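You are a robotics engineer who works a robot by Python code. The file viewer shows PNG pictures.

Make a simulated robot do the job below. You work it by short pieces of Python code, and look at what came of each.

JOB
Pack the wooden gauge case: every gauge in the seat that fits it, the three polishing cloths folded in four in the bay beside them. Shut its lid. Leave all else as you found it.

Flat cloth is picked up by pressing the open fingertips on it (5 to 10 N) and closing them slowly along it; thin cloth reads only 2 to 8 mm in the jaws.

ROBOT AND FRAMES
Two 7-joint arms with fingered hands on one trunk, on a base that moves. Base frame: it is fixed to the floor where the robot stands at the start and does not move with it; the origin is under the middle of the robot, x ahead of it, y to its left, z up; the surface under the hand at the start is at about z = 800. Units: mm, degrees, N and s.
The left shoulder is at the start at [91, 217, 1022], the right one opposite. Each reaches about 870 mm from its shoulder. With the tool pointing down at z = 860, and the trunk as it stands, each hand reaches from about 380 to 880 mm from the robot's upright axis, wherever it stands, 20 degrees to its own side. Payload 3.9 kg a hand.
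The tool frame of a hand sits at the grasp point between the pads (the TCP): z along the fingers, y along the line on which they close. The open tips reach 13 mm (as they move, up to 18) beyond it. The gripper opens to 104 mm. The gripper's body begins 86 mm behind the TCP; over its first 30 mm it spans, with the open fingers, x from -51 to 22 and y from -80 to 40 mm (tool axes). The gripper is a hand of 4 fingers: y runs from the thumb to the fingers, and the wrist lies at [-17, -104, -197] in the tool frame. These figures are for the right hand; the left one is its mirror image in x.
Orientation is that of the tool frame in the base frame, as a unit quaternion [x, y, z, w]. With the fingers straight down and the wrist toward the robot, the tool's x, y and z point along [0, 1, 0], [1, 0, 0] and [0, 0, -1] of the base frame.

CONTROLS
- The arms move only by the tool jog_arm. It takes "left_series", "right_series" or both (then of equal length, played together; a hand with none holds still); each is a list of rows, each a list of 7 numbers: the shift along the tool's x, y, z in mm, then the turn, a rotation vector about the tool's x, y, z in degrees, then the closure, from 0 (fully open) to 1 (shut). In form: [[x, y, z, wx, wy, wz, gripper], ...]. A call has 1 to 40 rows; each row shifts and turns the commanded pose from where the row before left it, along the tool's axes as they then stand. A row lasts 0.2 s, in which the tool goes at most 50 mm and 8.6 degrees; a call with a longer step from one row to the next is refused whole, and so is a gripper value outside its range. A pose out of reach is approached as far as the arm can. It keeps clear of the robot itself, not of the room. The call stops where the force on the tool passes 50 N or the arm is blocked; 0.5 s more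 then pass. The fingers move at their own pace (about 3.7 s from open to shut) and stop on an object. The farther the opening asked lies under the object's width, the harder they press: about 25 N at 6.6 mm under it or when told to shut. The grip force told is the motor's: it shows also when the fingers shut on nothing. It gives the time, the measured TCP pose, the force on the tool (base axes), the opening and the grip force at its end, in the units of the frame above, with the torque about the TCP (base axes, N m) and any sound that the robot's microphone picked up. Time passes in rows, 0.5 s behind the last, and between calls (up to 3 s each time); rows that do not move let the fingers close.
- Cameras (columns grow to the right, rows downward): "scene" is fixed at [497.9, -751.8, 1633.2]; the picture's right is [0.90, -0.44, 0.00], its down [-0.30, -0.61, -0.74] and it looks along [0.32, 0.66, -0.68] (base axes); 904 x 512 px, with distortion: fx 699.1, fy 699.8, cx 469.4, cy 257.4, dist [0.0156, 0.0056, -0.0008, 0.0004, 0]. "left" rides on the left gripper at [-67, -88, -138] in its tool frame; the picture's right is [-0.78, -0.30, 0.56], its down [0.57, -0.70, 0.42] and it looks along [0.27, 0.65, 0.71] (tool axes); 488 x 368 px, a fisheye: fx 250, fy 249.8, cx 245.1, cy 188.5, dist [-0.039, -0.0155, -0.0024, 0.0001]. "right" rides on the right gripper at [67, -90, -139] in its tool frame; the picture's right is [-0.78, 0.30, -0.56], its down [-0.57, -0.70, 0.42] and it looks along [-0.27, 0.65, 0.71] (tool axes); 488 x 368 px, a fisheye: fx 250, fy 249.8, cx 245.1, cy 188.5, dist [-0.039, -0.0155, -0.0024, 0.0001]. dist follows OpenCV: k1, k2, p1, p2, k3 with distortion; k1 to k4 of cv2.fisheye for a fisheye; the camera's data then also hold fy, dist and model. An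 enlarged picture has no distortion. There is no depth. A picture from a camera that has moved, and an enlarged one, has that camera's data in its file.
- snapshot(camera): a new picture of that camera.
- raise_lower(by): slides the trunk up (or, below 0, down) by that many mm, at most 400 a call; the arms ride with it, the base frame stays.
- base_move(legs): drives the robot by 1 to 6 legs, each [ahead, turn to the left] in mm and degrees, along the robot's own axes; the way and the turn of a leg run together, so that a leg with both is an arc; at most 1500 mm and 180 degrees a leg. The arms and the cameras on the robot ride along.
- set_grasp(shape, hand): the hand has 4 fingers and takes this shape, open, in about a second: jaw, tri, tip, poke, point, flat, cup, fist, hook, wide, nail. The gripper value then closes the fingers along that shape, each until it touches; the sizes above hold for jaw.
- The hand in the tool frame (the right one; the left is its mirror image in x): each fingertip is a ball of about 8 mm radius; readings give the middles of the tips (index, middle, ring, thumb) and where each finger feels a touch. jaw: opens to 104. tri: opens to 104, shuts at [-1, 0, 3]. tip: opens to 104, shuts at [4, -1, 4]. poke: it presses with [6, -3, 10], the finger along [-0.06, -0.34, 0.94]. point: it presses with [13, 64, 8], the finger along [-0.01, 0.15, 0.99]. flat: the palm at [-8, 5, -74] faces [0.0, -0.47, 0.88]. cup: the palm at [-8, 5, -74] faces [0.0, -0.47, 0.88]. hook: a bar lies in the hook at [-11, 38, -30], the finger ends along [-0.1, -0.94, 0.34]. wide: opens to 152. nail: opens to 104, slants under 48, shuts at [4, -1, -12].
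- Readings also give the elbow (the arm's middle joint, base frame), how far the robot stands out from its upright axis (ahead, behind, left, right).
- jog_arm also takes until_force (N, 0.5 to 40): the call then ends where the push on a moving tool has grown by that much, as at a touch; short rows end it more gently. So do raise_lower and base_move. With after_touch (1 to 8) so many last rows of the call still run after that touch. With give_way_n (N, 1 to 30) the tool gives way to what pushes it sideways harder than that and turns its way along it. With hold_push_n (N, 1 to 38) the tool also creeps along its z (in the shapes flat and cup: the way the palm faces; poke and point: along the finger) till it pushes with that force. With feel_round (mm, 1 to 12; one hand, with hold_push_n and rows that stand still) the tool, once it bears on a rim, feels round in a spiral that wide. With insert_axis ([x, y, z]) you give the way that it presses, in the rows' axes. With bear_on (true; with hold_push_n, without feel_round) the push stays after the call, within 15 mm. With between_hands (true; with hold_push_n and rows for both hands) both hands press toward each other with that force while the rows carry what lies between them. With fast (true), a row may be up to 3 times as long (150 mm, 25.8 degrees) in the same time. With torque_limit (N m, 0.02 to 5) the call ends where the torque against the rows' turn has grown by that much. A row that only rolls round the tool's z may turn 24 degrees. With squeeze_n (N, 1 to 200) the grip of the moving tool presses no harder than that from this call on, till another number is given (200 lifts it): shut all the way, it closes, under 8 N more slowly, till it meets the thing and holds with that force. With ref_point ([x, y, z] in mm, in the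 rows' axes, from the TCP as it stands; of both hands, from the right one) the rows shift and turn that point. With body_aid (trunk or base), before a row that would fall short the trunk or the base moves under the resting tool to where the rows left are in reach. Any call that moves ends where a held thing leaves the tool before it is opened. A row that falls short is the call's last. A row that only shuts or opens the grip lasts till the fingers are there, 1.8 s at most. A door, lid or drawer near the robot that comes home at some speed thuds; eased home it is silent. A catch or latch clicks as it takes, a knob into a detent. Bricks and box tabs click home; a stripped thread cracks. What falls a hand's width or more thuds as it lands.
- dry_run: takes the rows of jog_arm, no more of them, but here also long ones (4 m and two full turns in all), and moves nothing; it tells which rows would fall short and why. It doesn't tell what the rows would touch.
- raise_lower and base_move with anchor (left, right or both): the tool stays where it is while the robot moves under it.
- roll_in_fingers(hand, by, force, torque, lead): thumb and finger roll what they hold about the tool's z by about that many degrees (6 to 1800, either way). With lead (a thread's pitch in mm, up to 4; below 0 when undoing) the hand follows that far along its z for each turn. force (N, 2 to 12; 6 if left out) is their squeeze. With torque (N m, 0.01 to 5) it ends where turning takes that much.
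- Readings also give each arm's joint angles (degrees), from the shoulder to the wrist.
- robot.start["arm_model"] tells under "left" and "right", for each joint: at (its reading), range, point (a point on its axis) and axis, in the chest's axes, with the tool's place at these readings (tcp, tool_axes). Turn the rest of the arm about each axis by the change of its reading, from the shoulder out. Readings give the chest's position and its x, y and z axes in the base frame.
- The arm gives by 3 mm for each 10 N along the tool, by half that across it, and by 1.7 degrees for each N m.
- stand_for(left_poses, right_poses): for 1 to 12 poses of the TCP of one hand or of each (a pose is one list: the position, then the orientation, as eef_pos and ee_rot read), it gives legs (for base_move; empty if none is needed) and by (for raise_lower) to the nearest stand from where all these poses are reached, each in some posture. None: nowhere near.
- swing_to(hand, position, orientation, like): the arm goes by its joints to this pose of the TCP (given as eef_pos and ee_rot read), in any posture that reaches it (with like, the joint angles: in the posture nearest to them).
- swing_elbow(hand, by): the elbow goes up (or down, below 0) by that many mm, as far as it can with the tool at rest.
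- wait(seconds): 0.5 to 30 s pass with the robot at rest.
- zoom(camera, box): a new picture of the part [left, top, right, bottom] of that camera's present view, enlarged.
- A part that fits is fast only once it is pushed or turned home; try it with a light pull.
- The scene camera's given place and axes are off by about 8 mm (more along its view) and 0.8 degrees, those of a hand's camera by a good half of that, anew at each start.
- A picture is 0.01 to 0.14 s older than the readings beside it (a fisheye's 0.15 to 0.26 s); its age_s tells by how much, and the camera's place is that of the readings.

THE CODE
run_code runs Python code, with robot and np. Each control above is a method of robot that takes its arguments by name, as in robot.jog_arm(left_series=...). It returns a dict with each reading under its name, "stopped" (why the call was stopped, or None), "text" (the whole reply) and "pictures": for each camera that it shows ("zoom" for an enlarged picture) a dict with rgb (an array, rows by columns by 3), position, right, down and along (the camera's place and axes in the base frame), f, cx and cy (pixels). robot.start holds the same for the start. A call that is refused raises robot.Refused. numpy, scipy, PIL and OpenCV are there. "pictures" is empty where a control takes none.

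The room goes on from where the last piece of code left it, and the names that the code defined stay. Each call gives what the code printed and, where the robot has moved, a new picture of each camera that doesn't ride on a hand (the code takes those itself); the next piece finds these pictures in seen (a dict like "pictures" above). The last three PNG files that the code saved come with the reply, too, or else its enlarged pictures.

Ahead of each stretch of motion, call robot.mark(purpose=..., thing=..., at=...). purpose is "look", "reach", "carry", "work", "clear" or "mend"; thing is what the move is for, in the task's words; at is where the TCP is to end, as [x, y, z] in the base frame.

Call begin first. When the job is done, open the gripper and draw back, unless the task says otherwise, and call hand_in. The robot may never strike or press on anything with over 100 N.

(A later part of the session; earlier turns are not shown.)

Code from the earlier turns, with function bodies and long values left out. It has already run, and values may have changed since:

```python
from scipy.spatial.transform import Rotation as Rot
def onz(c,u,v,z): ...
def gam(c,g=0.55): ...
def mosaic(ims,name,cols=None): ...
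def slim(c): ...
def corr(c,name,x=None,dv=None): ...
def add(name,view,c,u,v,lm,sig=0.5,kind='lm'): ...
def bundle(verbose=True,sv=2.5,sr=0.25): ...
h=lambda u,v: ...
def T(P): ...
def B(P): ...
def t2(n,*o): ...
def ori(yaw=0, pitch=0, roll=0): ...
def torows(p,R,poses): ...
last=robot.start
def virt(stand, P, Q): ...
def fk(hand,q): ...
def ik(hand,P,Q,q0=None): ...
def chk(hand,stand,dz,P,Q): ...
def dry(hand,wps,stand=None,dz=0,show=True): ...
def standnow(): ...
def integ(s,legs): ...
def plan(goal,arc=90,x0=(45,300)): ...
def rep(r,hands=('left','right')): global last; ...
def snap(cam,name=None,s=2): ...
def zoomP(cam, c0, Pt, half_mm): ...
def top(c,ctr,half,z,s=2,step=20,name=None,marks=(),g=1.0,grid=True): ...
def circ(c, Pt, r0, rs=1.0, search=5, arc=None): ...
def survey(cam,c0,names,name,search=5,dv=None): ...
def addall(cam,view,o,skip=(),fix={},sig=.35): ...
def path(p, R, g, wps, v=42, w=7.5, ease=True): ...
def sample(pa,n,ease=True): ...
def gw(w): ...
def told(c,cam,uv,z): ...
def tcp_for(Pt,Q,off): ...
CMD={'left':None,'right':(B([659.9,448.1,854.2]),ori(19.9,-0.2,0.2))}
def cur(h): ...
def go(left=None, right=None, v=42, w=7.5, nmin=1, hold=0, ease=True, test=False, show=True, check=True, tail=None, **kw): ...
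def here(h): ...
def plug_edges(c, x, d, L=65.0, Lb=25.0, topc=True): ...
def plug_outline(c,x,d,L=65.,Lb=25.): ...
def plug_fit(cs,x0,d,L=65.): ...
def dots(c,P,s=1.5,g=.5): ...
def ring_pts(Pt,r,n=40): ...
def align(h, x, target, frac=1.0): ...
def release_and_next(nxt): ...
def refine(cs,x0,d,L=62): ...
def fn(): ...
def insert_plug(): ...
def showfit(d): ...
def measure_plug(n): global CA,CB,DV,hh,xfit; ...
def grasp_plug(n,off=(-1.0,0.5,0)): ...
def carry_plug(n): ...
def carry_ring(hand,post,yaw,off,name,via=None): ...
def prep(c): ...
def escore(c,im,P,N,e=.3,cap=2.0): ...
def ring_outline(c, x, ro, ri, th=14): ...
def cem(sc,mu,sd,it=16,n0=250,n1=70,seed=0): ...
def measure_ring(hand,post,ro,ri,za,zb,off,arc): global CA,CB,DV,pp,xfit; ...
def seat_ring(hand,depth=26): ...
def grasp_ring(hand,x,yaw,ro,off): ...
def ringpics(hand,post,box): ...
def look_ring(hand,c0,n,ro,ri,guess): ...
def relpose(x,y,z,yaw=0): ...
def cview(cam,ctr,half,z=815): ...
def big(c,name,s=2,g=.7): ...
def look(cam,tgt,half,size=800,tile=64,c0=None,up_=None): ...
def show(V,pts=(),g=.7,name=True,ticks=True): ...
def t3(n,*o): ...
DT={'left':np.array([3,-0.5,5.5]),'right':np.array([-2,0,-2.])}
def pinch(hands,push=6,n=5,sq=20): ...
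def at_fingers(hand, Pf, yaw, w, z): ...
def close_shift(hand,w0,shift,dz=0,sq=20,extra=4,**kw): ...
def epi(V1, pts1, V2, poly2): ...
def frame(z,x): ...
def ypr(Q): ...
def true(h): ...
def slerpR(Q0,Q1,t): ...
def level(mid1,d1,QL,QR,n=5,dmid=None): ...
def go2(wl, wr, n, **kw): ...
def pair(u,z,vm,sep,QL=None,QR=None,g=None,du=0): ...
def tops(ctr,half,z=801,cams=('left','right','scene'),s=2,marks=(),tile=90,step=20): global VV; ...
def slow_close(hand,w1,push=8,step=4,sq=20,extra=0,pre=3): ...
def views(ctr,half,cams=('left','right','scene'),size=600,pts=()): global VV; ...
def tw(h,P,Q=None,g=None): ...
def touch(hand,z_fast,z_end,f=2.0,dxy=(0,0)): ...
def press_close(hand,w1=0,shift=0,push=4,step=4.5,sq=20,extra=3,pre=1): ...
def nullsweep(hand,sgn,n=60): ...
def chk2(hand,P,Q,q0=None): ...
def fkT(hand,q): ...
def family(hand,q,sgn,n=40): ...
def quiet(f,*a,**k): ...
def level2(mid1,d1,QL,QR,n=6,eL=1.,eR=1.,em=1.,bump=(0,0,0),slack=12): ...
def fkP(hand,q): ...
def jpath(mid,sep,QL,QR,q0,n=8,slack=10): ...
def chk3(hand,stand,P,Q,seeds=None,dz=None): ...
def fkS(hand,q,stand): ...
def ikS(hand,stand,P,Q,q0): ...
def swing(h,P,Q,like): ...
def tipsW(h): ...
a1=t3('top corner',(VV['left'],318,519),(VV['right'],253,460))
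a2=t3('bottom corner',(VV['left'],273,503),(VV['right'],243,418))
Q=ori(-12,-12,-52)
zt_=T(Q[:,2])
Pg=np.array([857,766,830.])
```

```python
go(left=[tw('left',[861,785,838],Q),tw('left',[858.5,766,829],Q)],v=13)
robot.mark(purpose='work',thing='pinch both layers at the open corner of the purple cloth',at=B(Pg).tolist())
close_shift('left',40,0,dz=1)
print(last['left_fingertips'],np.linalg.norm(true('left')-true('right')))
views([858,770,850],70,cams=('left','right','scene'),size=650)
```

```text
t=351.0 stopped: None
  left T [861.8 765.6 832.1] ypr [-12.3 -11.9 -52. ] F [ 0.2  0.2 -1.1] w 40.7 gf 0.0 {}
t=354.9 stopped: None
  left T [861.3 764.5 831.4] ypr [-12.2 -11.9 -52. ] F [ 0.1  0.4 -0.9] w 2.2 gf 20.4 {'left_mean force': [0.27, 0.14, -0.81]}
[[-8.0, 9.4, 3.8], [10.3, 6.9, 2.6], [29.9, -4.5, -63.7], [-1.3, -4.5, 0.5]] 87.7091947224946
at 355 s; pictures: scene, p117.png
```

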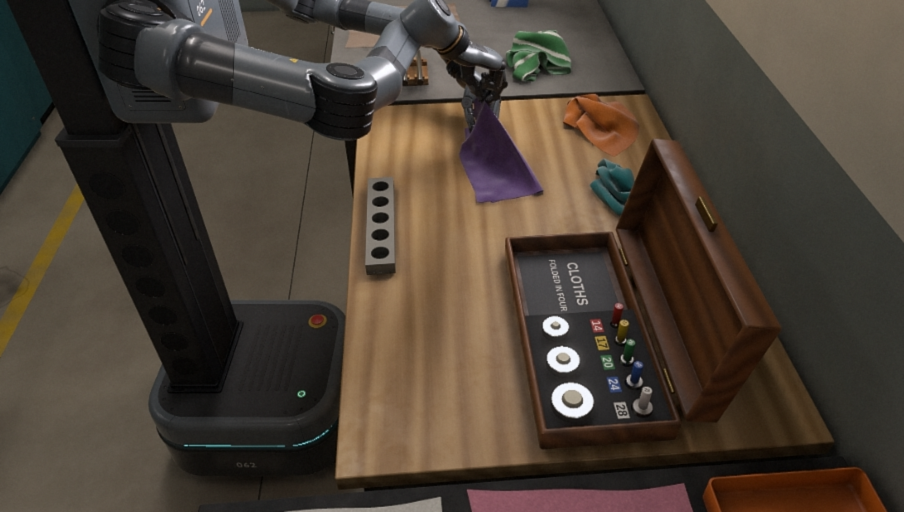

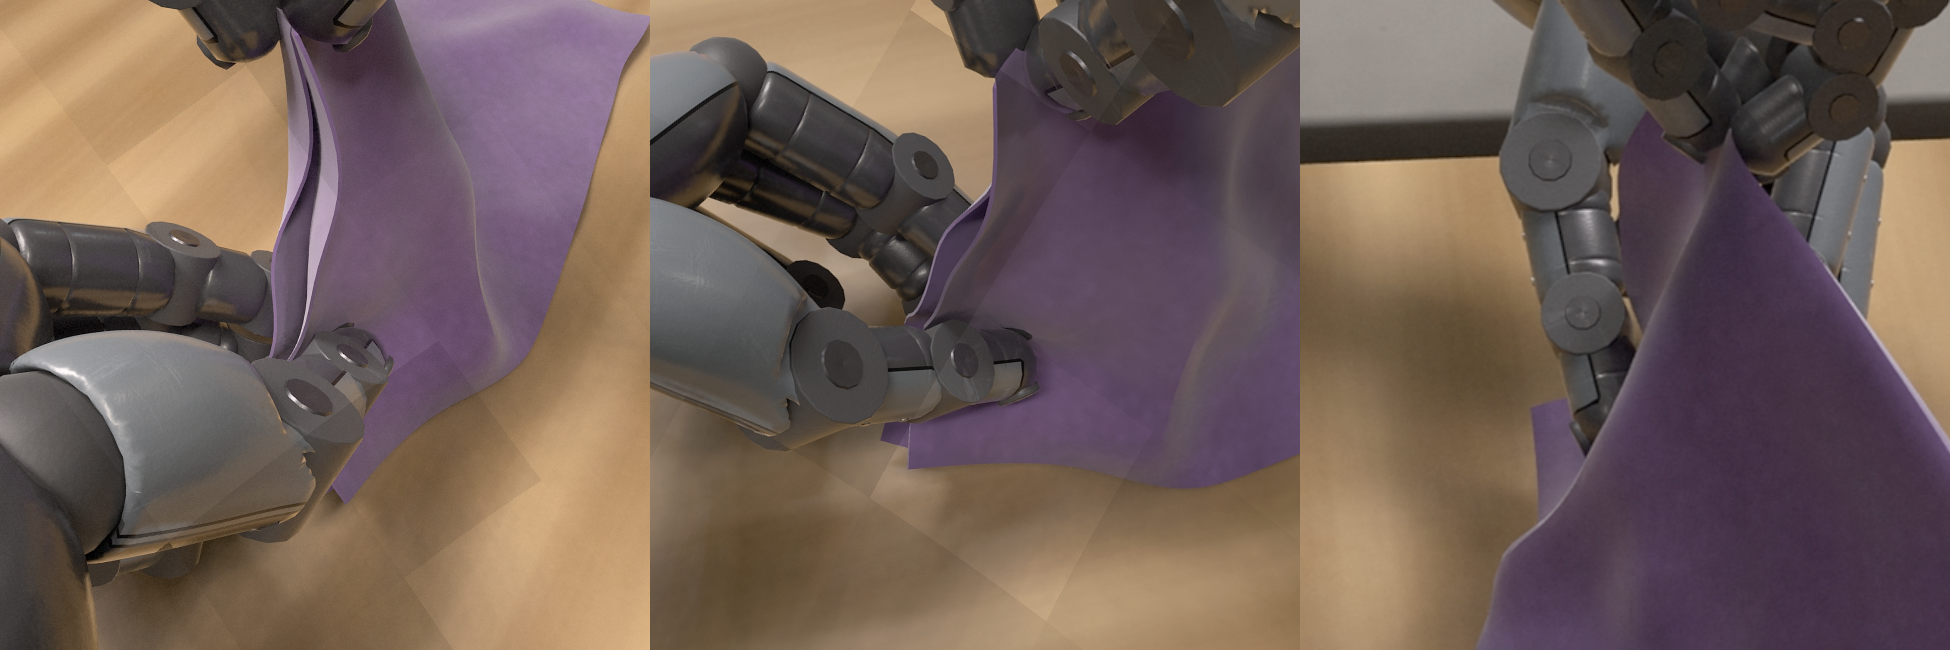

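```python
def rotz(a): return Rot.from_euler('z',a,degrees=True).as_matrix()
sep=87.
wl,wr=level2([880,670,1090],rotz(21)@[0,-sep,0],ori(-22+21,0,-8),ori(22+21,0,18),slack=3,eL=1.2)
for a_,b_ in zip(wl,wr): print(a_[0],ypr(a_[1]),b_[0],ypr(b_[1]))
if go2(wl,wr,16,test=True):
    robot.mark(purpose='carry',thing='half-folded purple cloth to the bay',at=B([880,670,1090]).tolist())
    go2(wl,wr,16)
    print(last['left_joint angles'],last['right_joint angles'])
    views([880,670,970],150,size=650)
```

```text
[861.3 756.9 871.2] [-10.4 -11.  -46.7] [877.5 728.  944.3] [19.6  1.9  2.9]
[861.2 750.1 913.2] [ -8.3  -9.6 -39.9] [882.  705.8 975.5] [24.2  1.   5.8]
[861.6 743.  957.4] [ -6.2  -7.8 -32.4] [ 886.1  683.8 1004.3] [28.9  0.4  8.8]
[ 862.8  734.1 1003.1] [ -4.2  -5.6 -24.6] [ 889.3  663.6 1031.7] [33.6  0.  11.9]
[ 864.8  723.  1048.7] [ -2.4  -2.9 -16.4] [ 891.7  645.6 1059.2] [38.3 -0.1 14.9]
[ 867.4  710.1 1093. ] [-1. -0. -8.] [ 893.6  629.4 1088. ] [43. -0. 18.]
['every row is in reach']
t=358.6 stopped: None
  left T [ 868.7  709.7 1093.1] ypr [-0.7 -0.1 -7.7] F [ 1.5 -3.2 -1.2] w 2.2 gf 20.2 {}
  right T [ 893.8  630.5 1087.8] ypr [43.3 -0.  18.4] F [-1.   3.9  0.5] w 2.2 gf 20.1 {}
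[60.1, 52.6, -40.2, 121.0, 53.1, -95.3, 73.6] [78.6, 49.1, -55.2, 92.1, 99.5, -64.7, 15.2]
at 359 s; pictures: scene, p118.png
```

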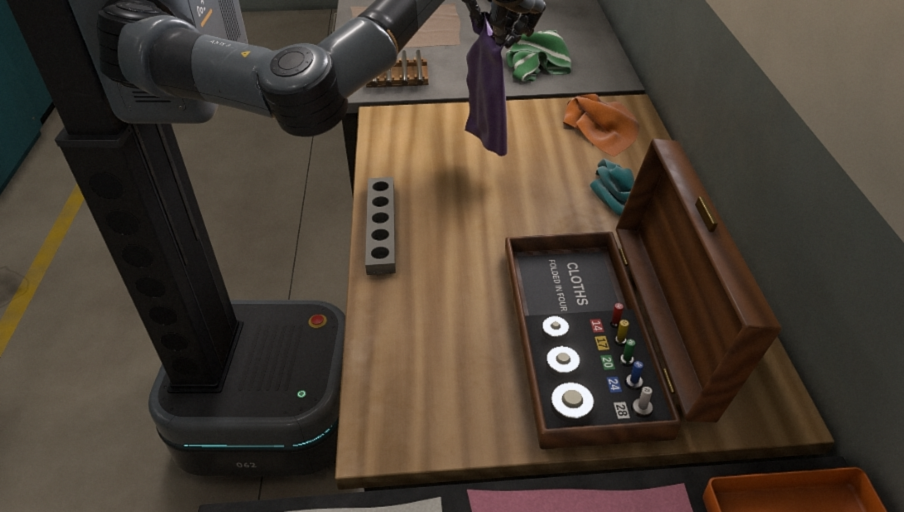

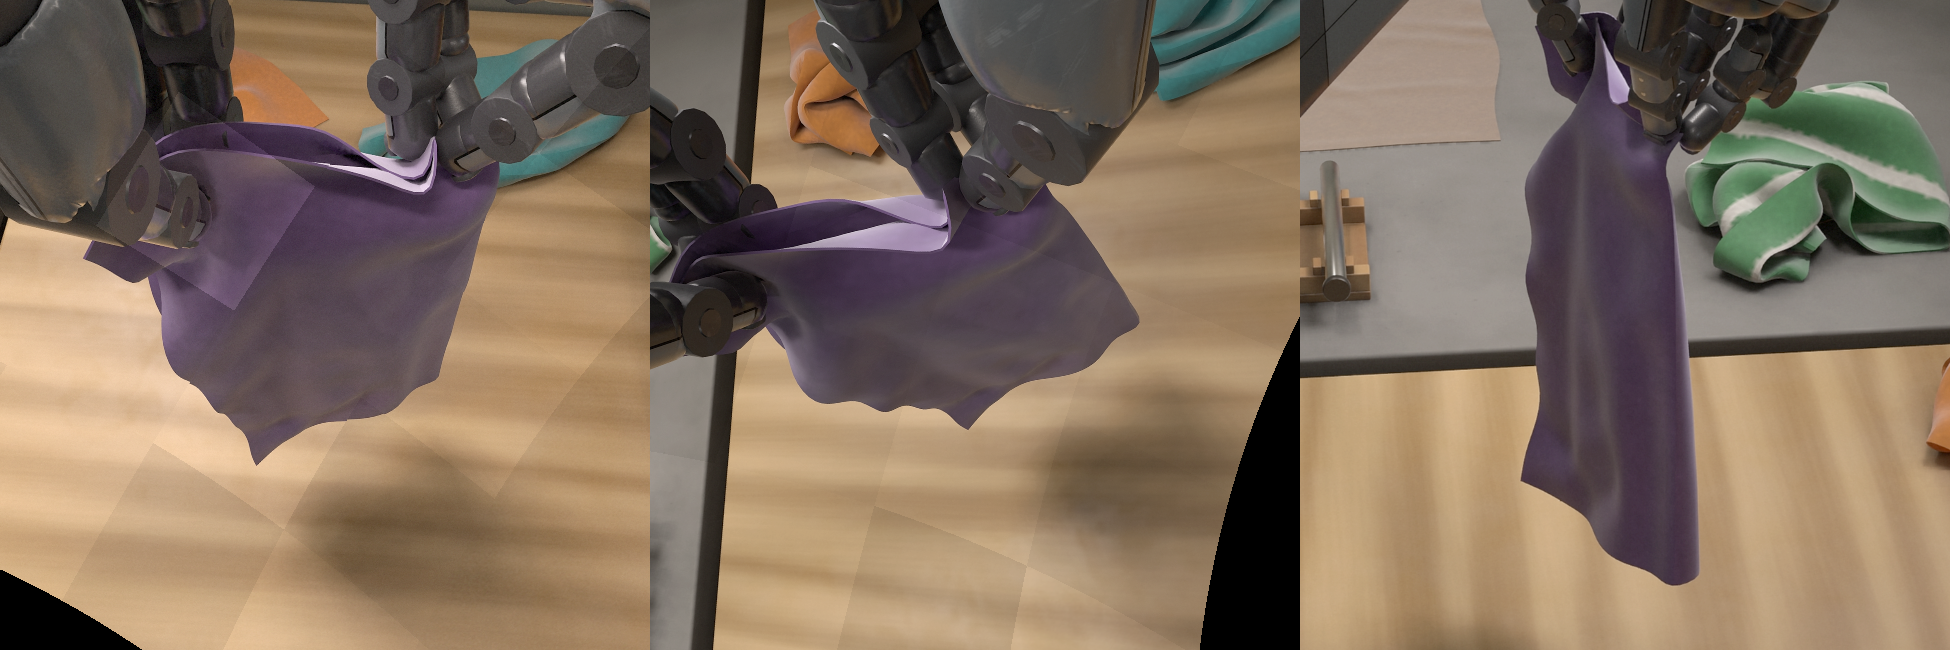

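```python
b1=t3('open',(VV['left'],257,464),(VV['right'],318,429),(VV['scene'],222,481))
b2=t3('crease',(VV['left'],438,378),(VV['right'],489,322),(VV['scene'],390,582))
mid=(true('left')+true('right'))/2
print(mid,rotz(-21)@(b1-mid),rotz(-21)@(b2-mid),rotz(-21)@(true('left')-mid))
s1=integ(standnow(),[[105,-21]]);print(standnow(),s1)
for u,z in ((915,1070),(1050,920),(937,830)):
    print('  bay L',u,chk3('left',s1,[u,351,z],ori(-22,0,-8),[[60,50,-40,110,70,-80,60]]),'  R',chk3('right',s1,[u,267,z],ori(22,0,18),[[60,50,-40,110,70,-80,60]]))
```

```text
open [834.3 706.2 865. ] [1.7 2.1 0.6]
crease [896.7 600.4 869.8] [6.  1.2 5.8]
[ 880.7  670.3 1089.9] [ -30.5   50.1 -225. ] [ -10.1  -71.  -220.2] [ 0.2 42.6  0.2]
[285.5 676.3  -4.9] [386.2 648.6 -25.9]
  bay L 915 [101  48 -86 107  68 -70  94] e0 m37 el[ 838  782 1282]   R [ 69  56 -46  86 103 -72  -1] e0 m43 el[ 501  153 1170]
  bay L 1050 [ 72  34 -73  77  48 -61  73] e0 m54 el[ 843  757 1129]   R [ 79  16 -41  21  91 -66 -33] e18 m19 el[ 638  302 1150]
  bay L 937 [ 59  32 -75  91  29 -66  88] e0 m49 el[ 823  777 1060]   R [ 50  36 -43  70  86 -61 -18] e0 m54 el[ 519  204 1046]
at 359 s; pictures: none, as the robot has not moved
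```

```python
robot.mark(purpose='carry',thing='half-folded purple cloth to the bay',at=B([938,311,1068]).tolist())
rep(robot.base_move(legs=[[115,-21]]));CMD['left']=CMD['right']=None
print(standnow())
def pr2(u,z,vm,sep,pL=0,pR=None,du=0,dz=0,g=None):
    pR=pL if pR is None else pR
    return (np.array([u+du/2,vm+sep/2,z+dz/2])+DT['left'],Rot.from_rotvec(B([0,-pL,0]),degrees=True).as_matrix()@ori(-22,0,-8),g),(np.array([u-du/2,vm-sep/2,z-dz/2])+DT['right'],Rot.from_rotvec(B([0,-pR,0]),degrees=True).as_matrix()@ori(22,0,18),g)
def run2(W,n,**kw): return go2([w[0] for w in W],[w[1] for w in W],n,**kw)
W=[pr2(938,1085,340,83,dz=3),pr2(938,1068,311,83,dz=4)]
W2=[pr2(943,1030,311,83,dz=4),pr2(967,1000,311,83,4,dz=4),pr2(1000,961,311,83,10,dz=4),pr2(1036,917,311,83,15,dz=4)]
W3=[pr2(1005,900,311,83,15),pr2(972,872,311,83,13),pr2(939,829,311,83,10)]
if run2(W+W2+W3,36,test=True):
    run2(W,8)
    views([930,310,900],130,size=650)
```

```text
t=361.4 stopped: None
  left T [ 951.3  470.  1093.2] ypr [-21.7  -0.2  -7.8] F [ 0.4 -3.2 -0.4] w 1.9 gf 20.1 {}
  right T [ 946.9  387.2 1088. ] ypr [22.1 -0.  18.1] F [0.4 3.8 0.8] w 1.9 gf 19.8 {}
[393.1 645.2 -25.9]
['every row is in reach']
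t=363.5 stopped: None
  left T [ 941.4  350.3 1072.6] ypr [-21.7  -0.1  -7.7] F [ 0.2 -2.9 -1.1] w 1.9 gf 19.9 {}
  right T [ 936.   268.2 1062.9] ypr [22.1 -0.1 18.3] F [0.4 3.1 1. ] w 1.9 gf 20.0 {}
at 364 s; pictures: scene, p119.png
```

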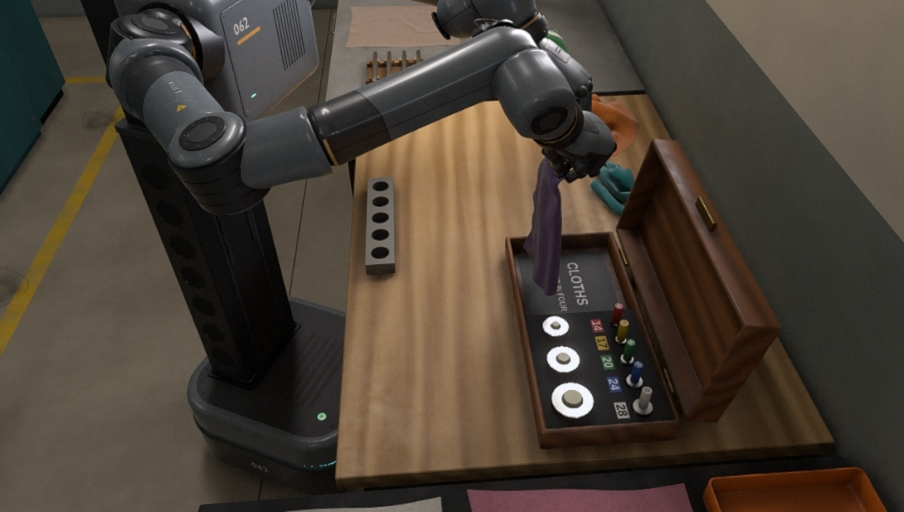

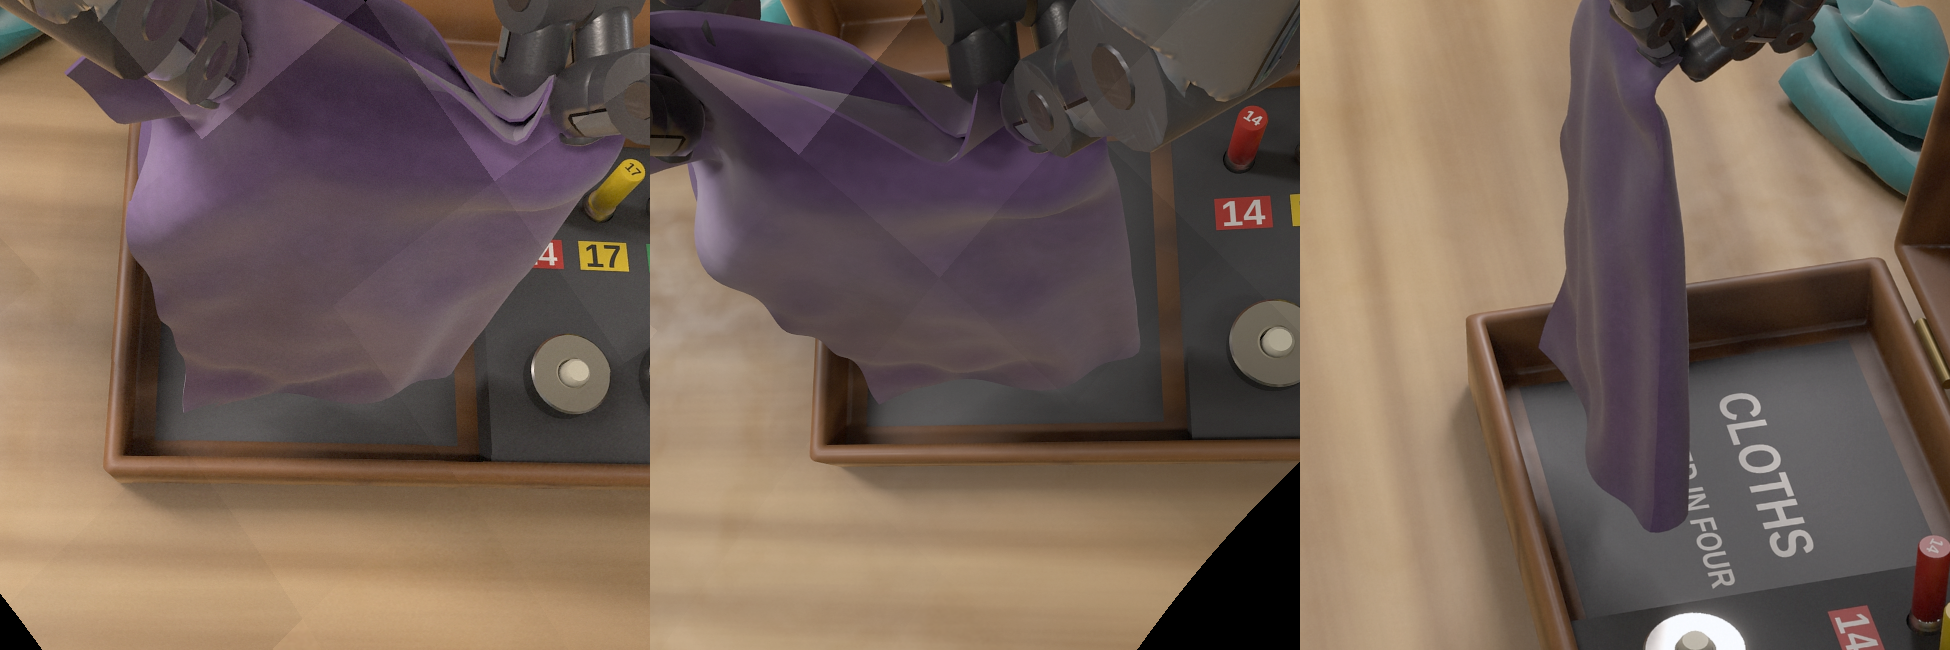

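```python
views([925,310,850],90,size=650)
```

```text
at 364 s; pictures: p120.png
```

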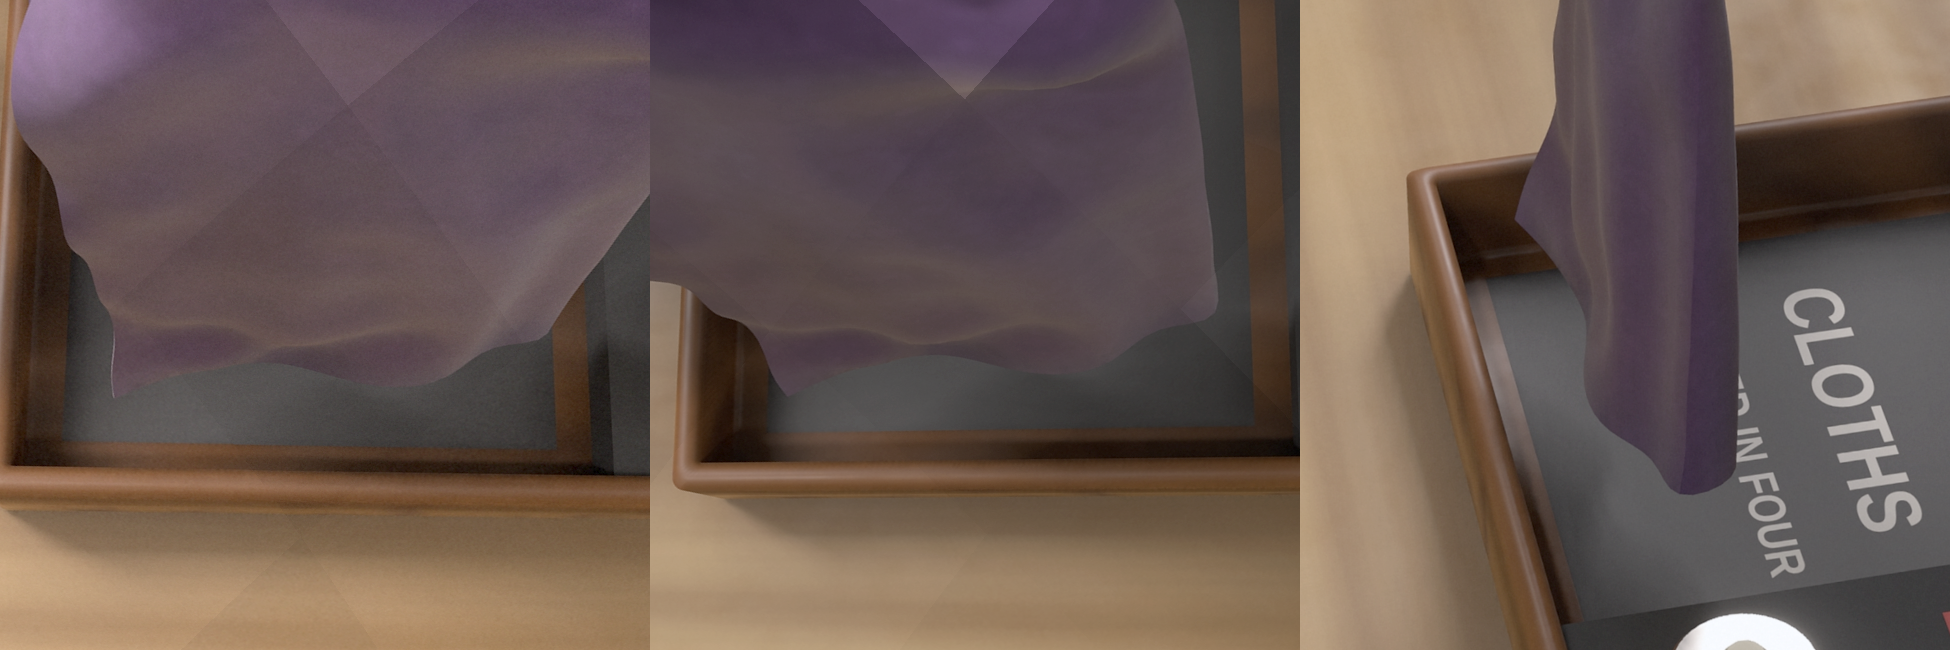

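```python
b1=t3('open',(VV['left'],114,397),(VV['right'],138,395),(VV['scene'],215,219))
b2=t3('crease',(VV['left'],548,335),(VV['right'],562,315),(VV['scene'],395,494))
vm=311+np.clip(309-(b1[1]+b2[1])/2,-8,8);print(vm)
robot.mark(purpose='work',thing='fold the purple cloth in four in the bay: lay its lower half down',at=B([1036,vm,917]).tolist())
W2=[pr2(942,1030,vm,83,dz=4),pr2(966,1000,vm,83,4,dz=4),pr2(1000,961,vm,83,10,dz=4),pr2(1036,917,vm,83,15,dz=4)]
run2(W2,14)
tops([970,310],110,z=808,s=3)
```

```text
open [905.9 366.3 843.5] [1.5 2.2 0.7]
crease [927.2 245.4 845.1] [2.6 0.6 2.9]
314.17303804305
t=367.3 stopped: None
  left T [1039.3  354.2  921.9] ypr [-22.6  14.   -2.2] F [ 0.6 -2.3 -1. ] w 1.9 gf 20.3 {}
  right T [1033.2  272.6  912. ] ypr [22.7 13.9 12.7] F [0.1 3.4 0.7] w 1.9 gf 20.4 {}
at 367 s; pictures: scene, p121.png
```

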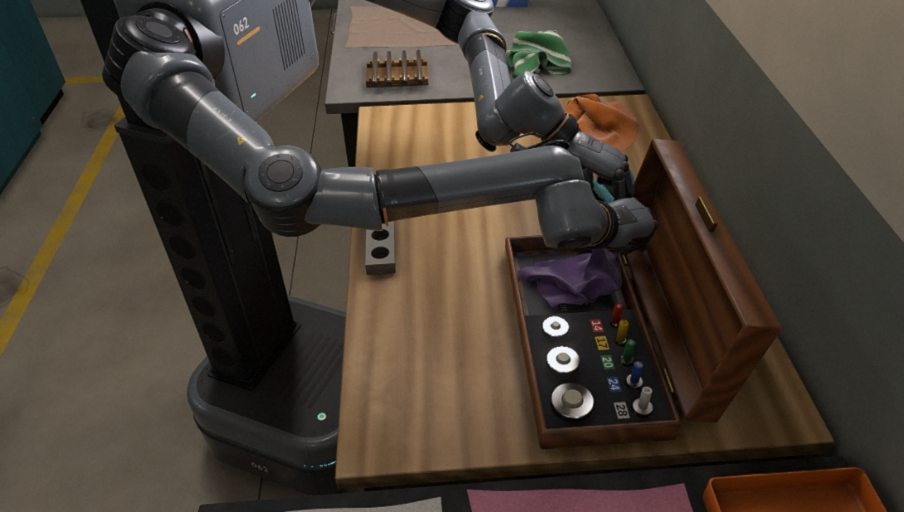

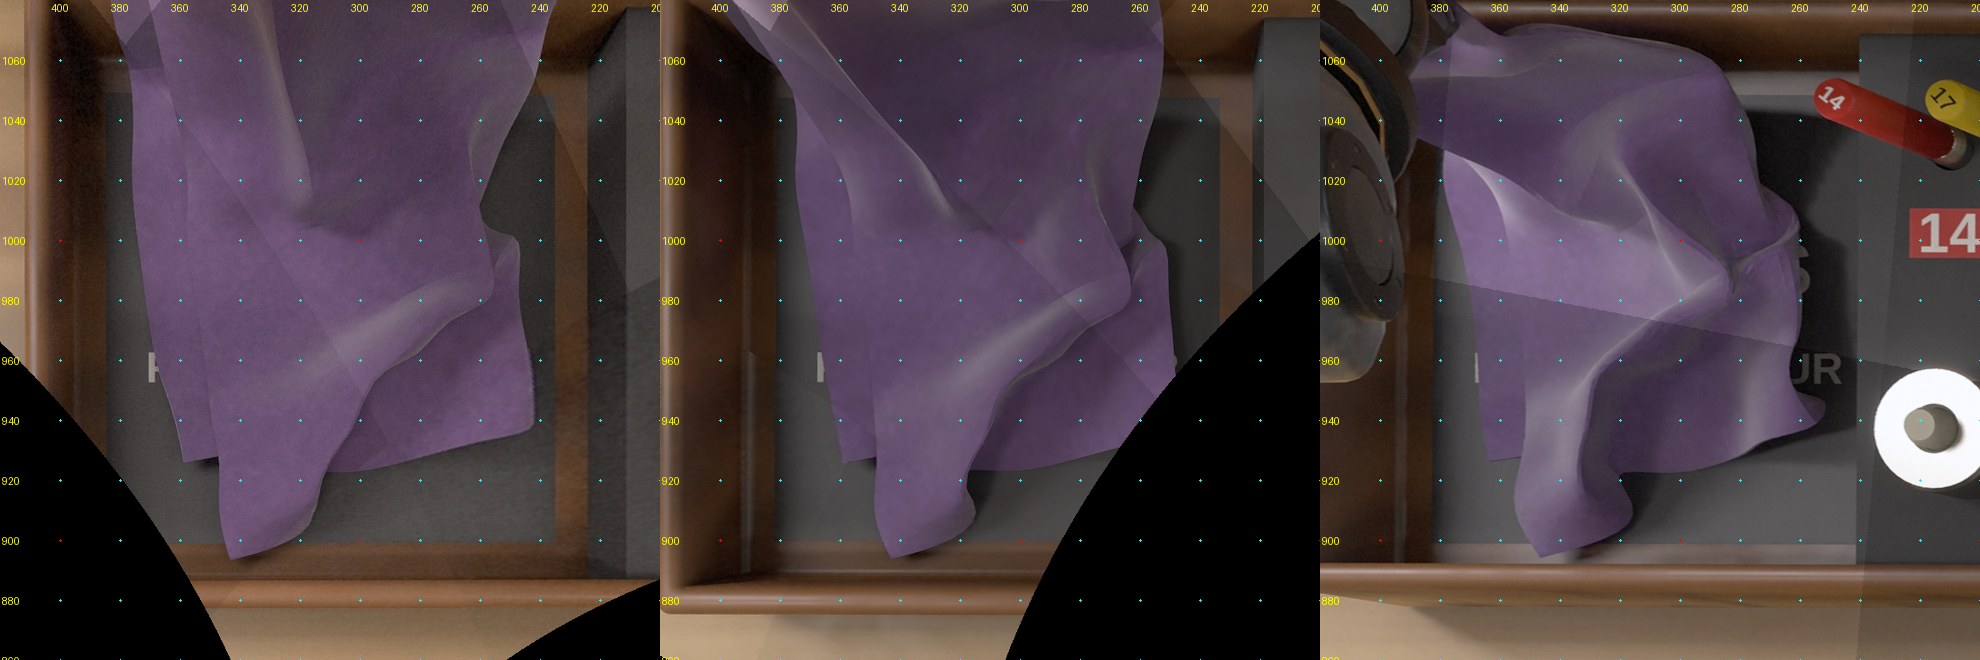

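```python
views([985,305,835],95,size=660)
```

```text
at 367 s; pictures: p122.png
```

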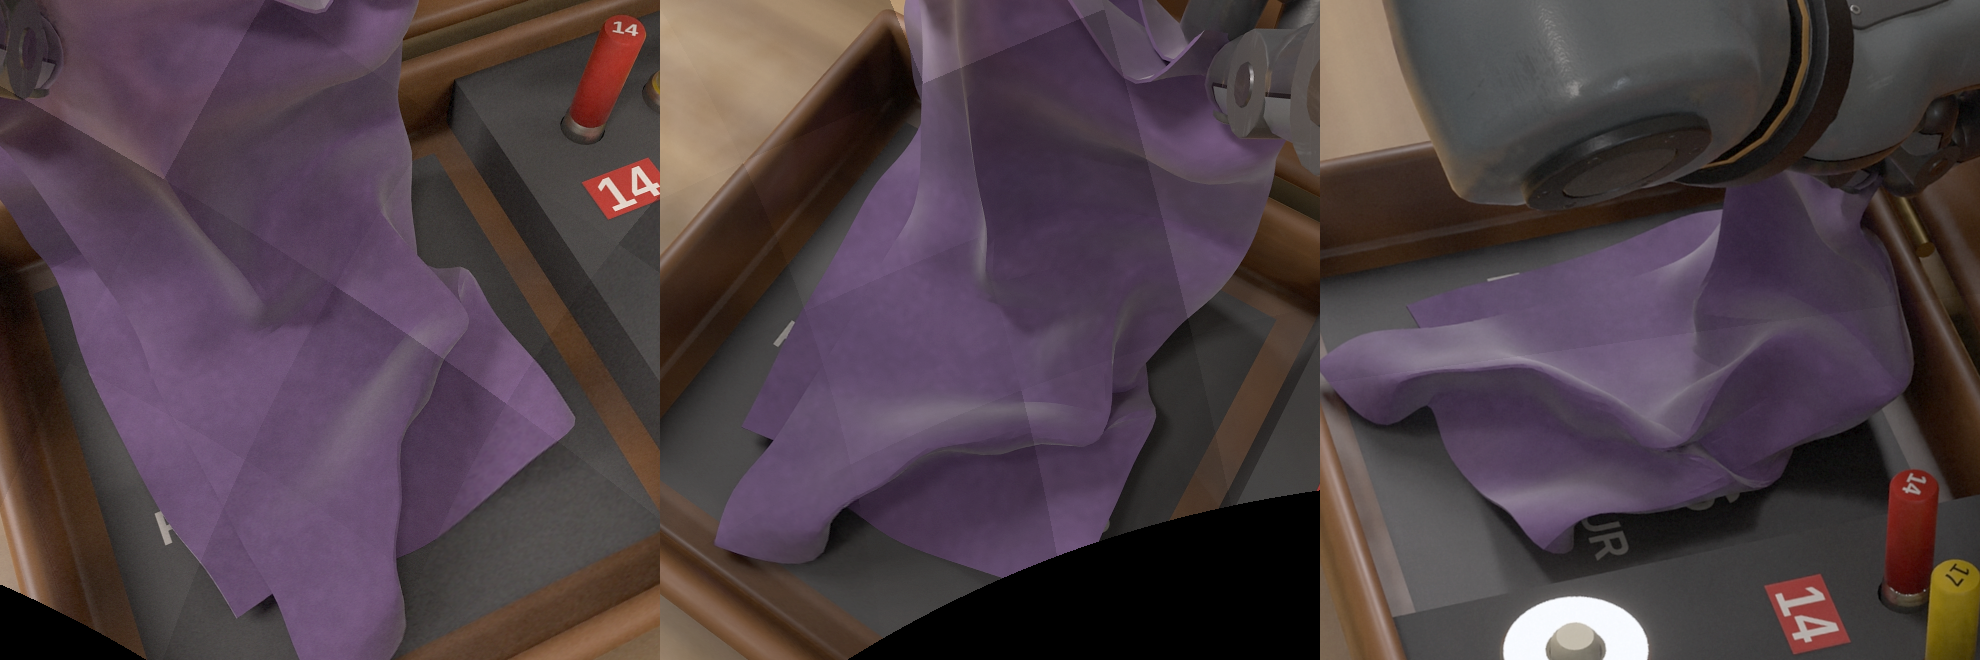

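```python
robot.mark(purpose='mend',thing='lift the pleated purple strip out of the bay to lay it again',at=B([885,312,1085]).tolist())
W=[pr2(1025,985,313,82,10,dz=4),pr2(975,1062,312,82,3,dz=4),pr2(925,1085,312,82,0,dz=4),pr2(882,1078,312,82,0,dz=4)]
run2(W,16)
views([875,310,930],130,size=650)
```

```text
t=371.0 stopped: None
  left T [ 885.4  351.  1082.6] ypr [-21.8   0.   -7.8] F [ 0.4 -1.6 -0.9] w 1.9 gf 20.3 {}
  right T [ 880.1  270.7 1073.8] ypr [21.9 -0.  18.1] F [0.5 2.  0.5] w 1.9 gf 19.8 {}
at 372 s; pictures: scene, p123.png
```

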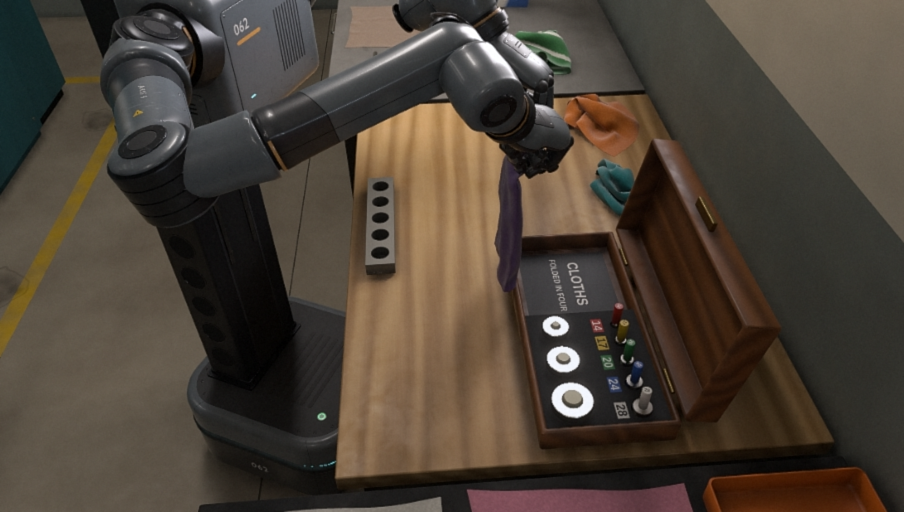

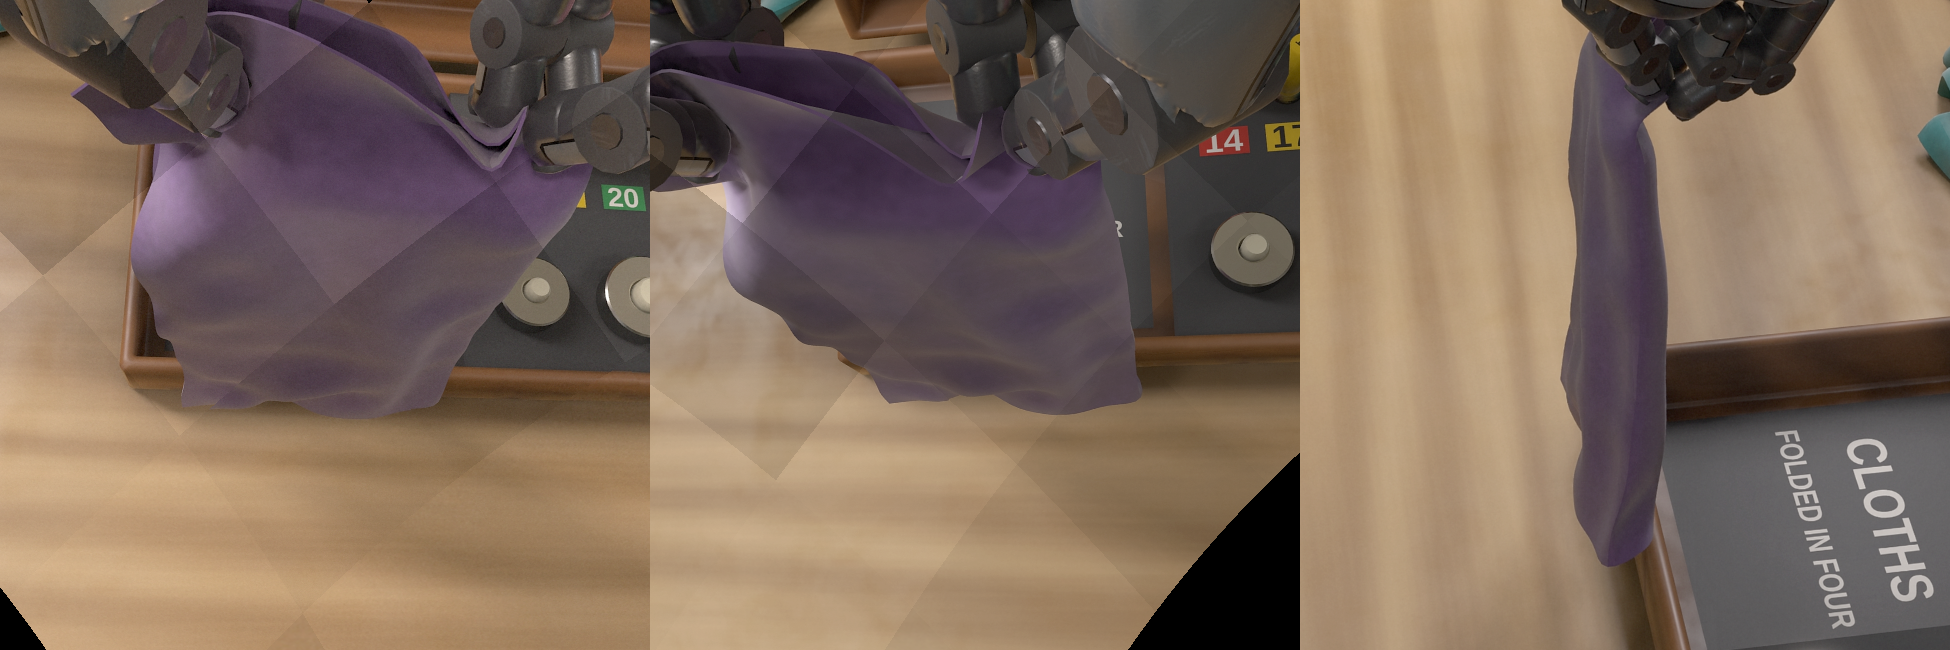

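```python
robot.mark(purpose='work',thing='fold the purple cloth in four in the bay: draw its lower half in over the front rim',at=B([1034,313,955]).tolist())
W=[pr2(870,1058,313,82,0,dz=4),pr2(876,1038,313,82,0,dz=4),pr2(917,1022,313,82,3,dz=4),pr2(960,1002,313,82,8,dz=4),pr2(1000,978,313,82,13,dz=4),pr2(1034,955,313,82,17,dz=4)]
run2(W,20)
views([960,310,845],110,size=660)
```

```text
t=376.5 stopped: None
  left T [1037.   352.7  959.6] ypr [-22.7  15.6  -1.4] F [ 0.7 -1.9 -0.7] w 1.9 gf 19.6 {}
  right T [1031.8  271.9  949.8] ypr [22.8 15.5 12. ] F [-0.2  2.5  0.7] w 1.9 gf 19.8 {}
at 377 s; pictures: scene, p124.png
```

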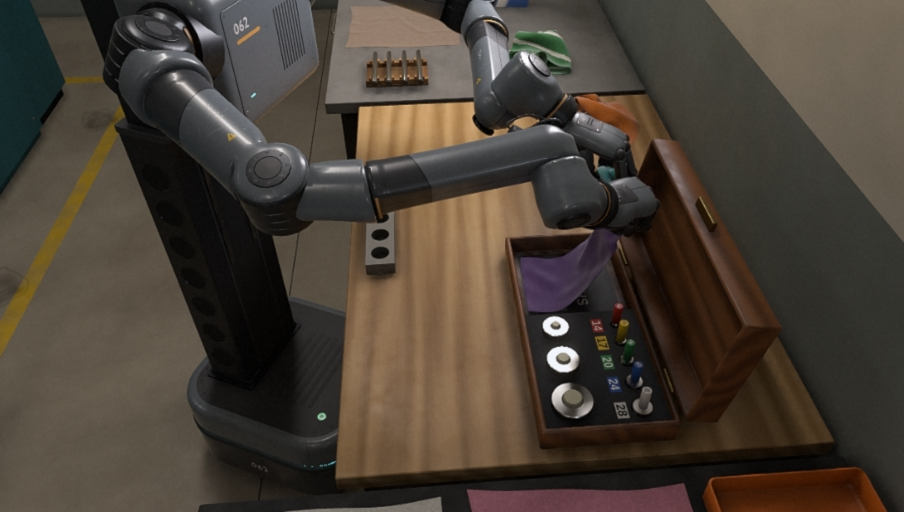

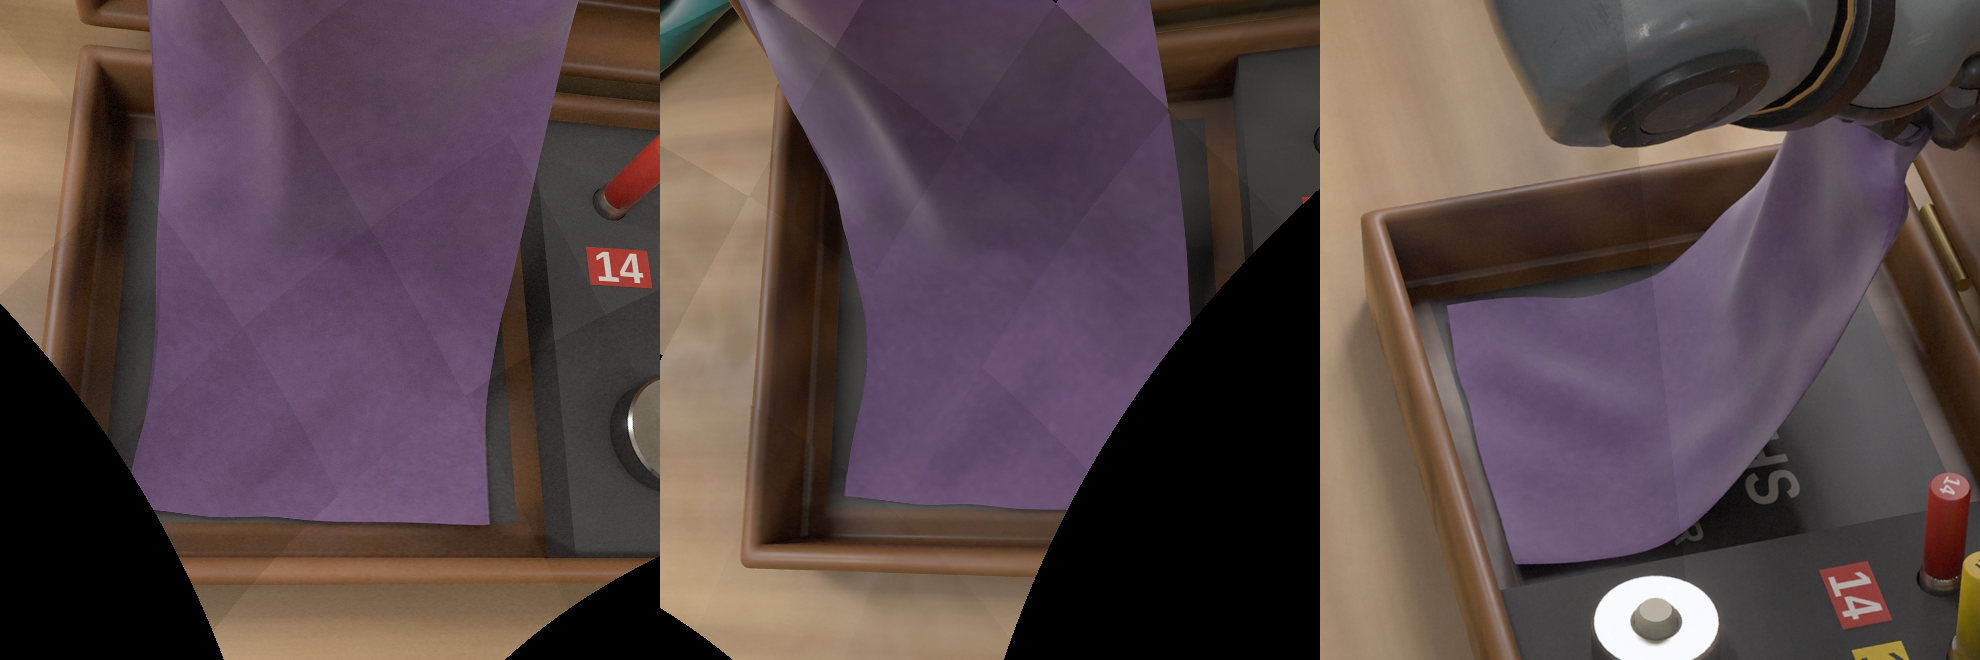

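```python
W=[pr2(1044,948,313,82,17,dz=3),pr2(1044,915,313,82,17,dz=2)]
run2(W,6)
tops([970,310],110,z=808,s=3)
```

```text
t=378.2 stopped: None
  left T [1047.2  352.2  919.7] ypr [-22.7  15.6  -1.4] F [ 0.6 -1.5 -0.4] w 1.9 gf 20.2 {}
  right T [1041.6  271.3  911.8] ypr [22.8 15.4 11.9] F [0.  2.4 0.3] w 1.9 gf 19.5 {}
at 378 s; pictures: scene, p125.png
```

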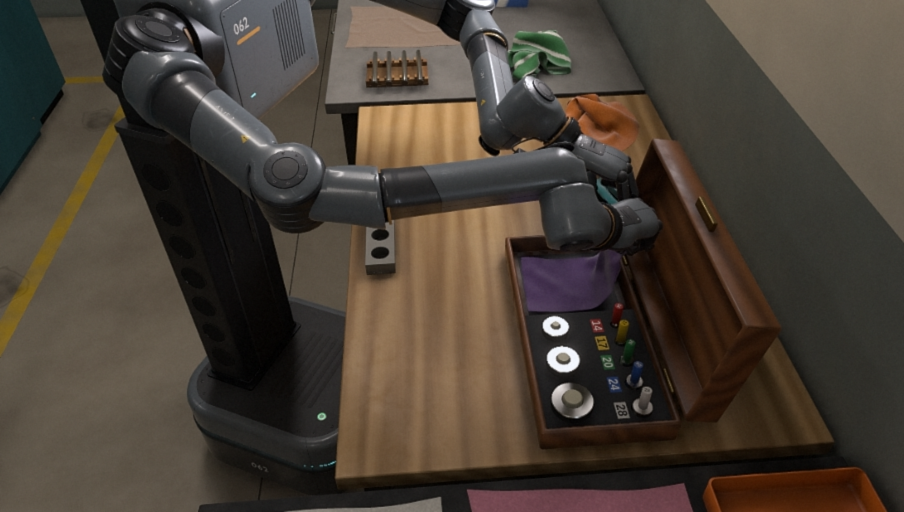

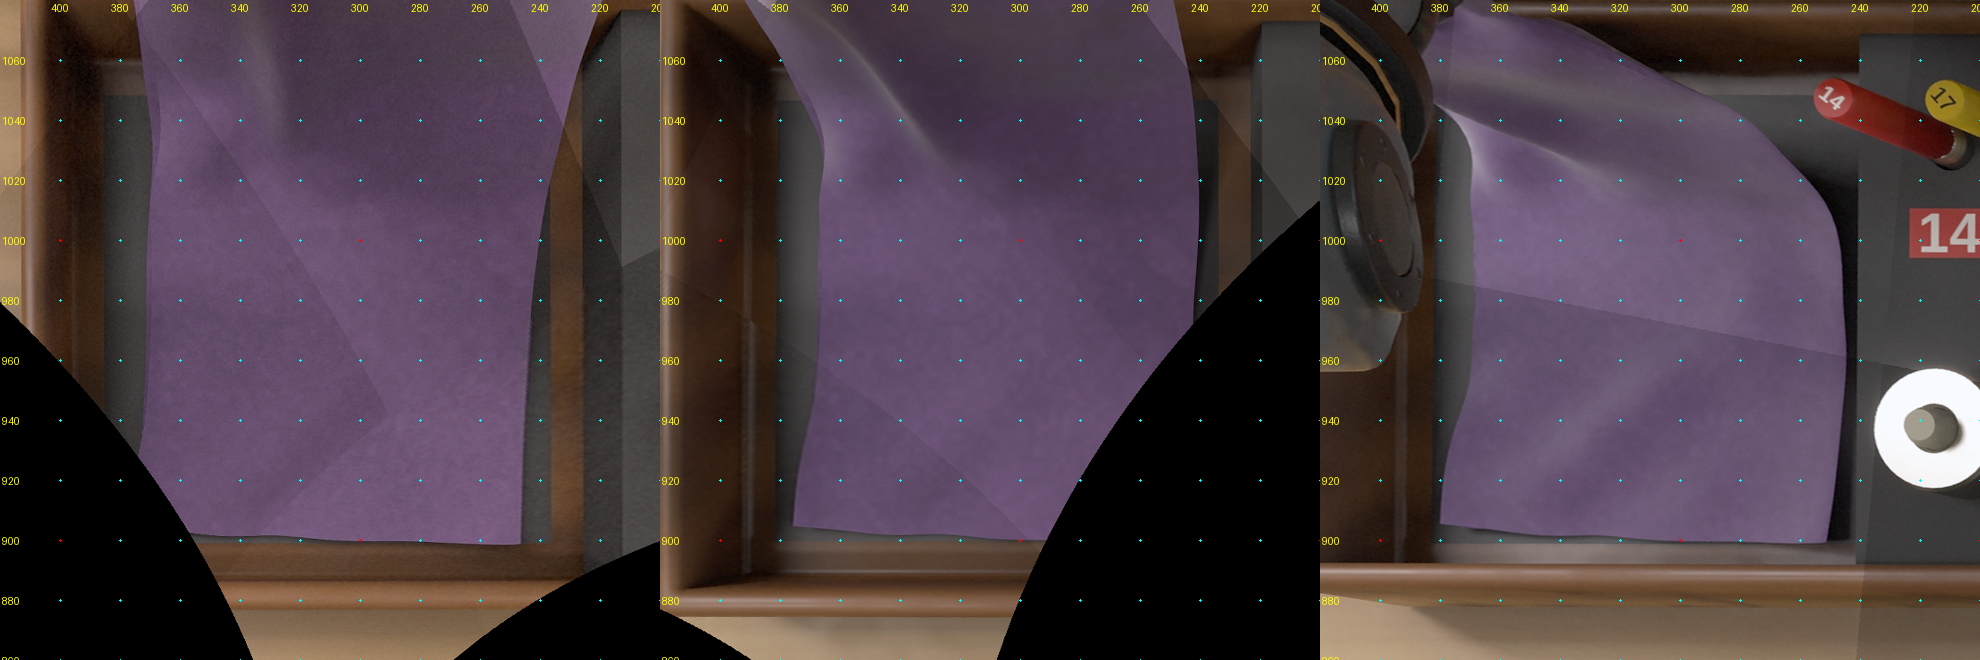

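```python
robot.mark(purpose='work',thing='fold the purple cloth in four: held end onto the hem',at=B([935,308,833]).tolist())
W=[pr2(1012,898,311,82,15,dz=1),pr2(972,871,309,82,10,du=3),pr2(935,833,308,82,3,du=6)]
run2(W,12)
views([960,310,830],100,size=660)
```

```text
t=381.2 stopped: None
  left T [940.7 347.7 835.8] ypr [-21.9   2.8  -7. ] F [ 0.4 -2.2 -0.2] w 1.9 gf 20.5 {}
  right T [929.7 266.6 830.5] ypr [21.7  2.7 17.1] F [0.6 3.1 0.7] w 1.9 gf 19.9 {}
at 381 s; pictures: scene, p126.png
```

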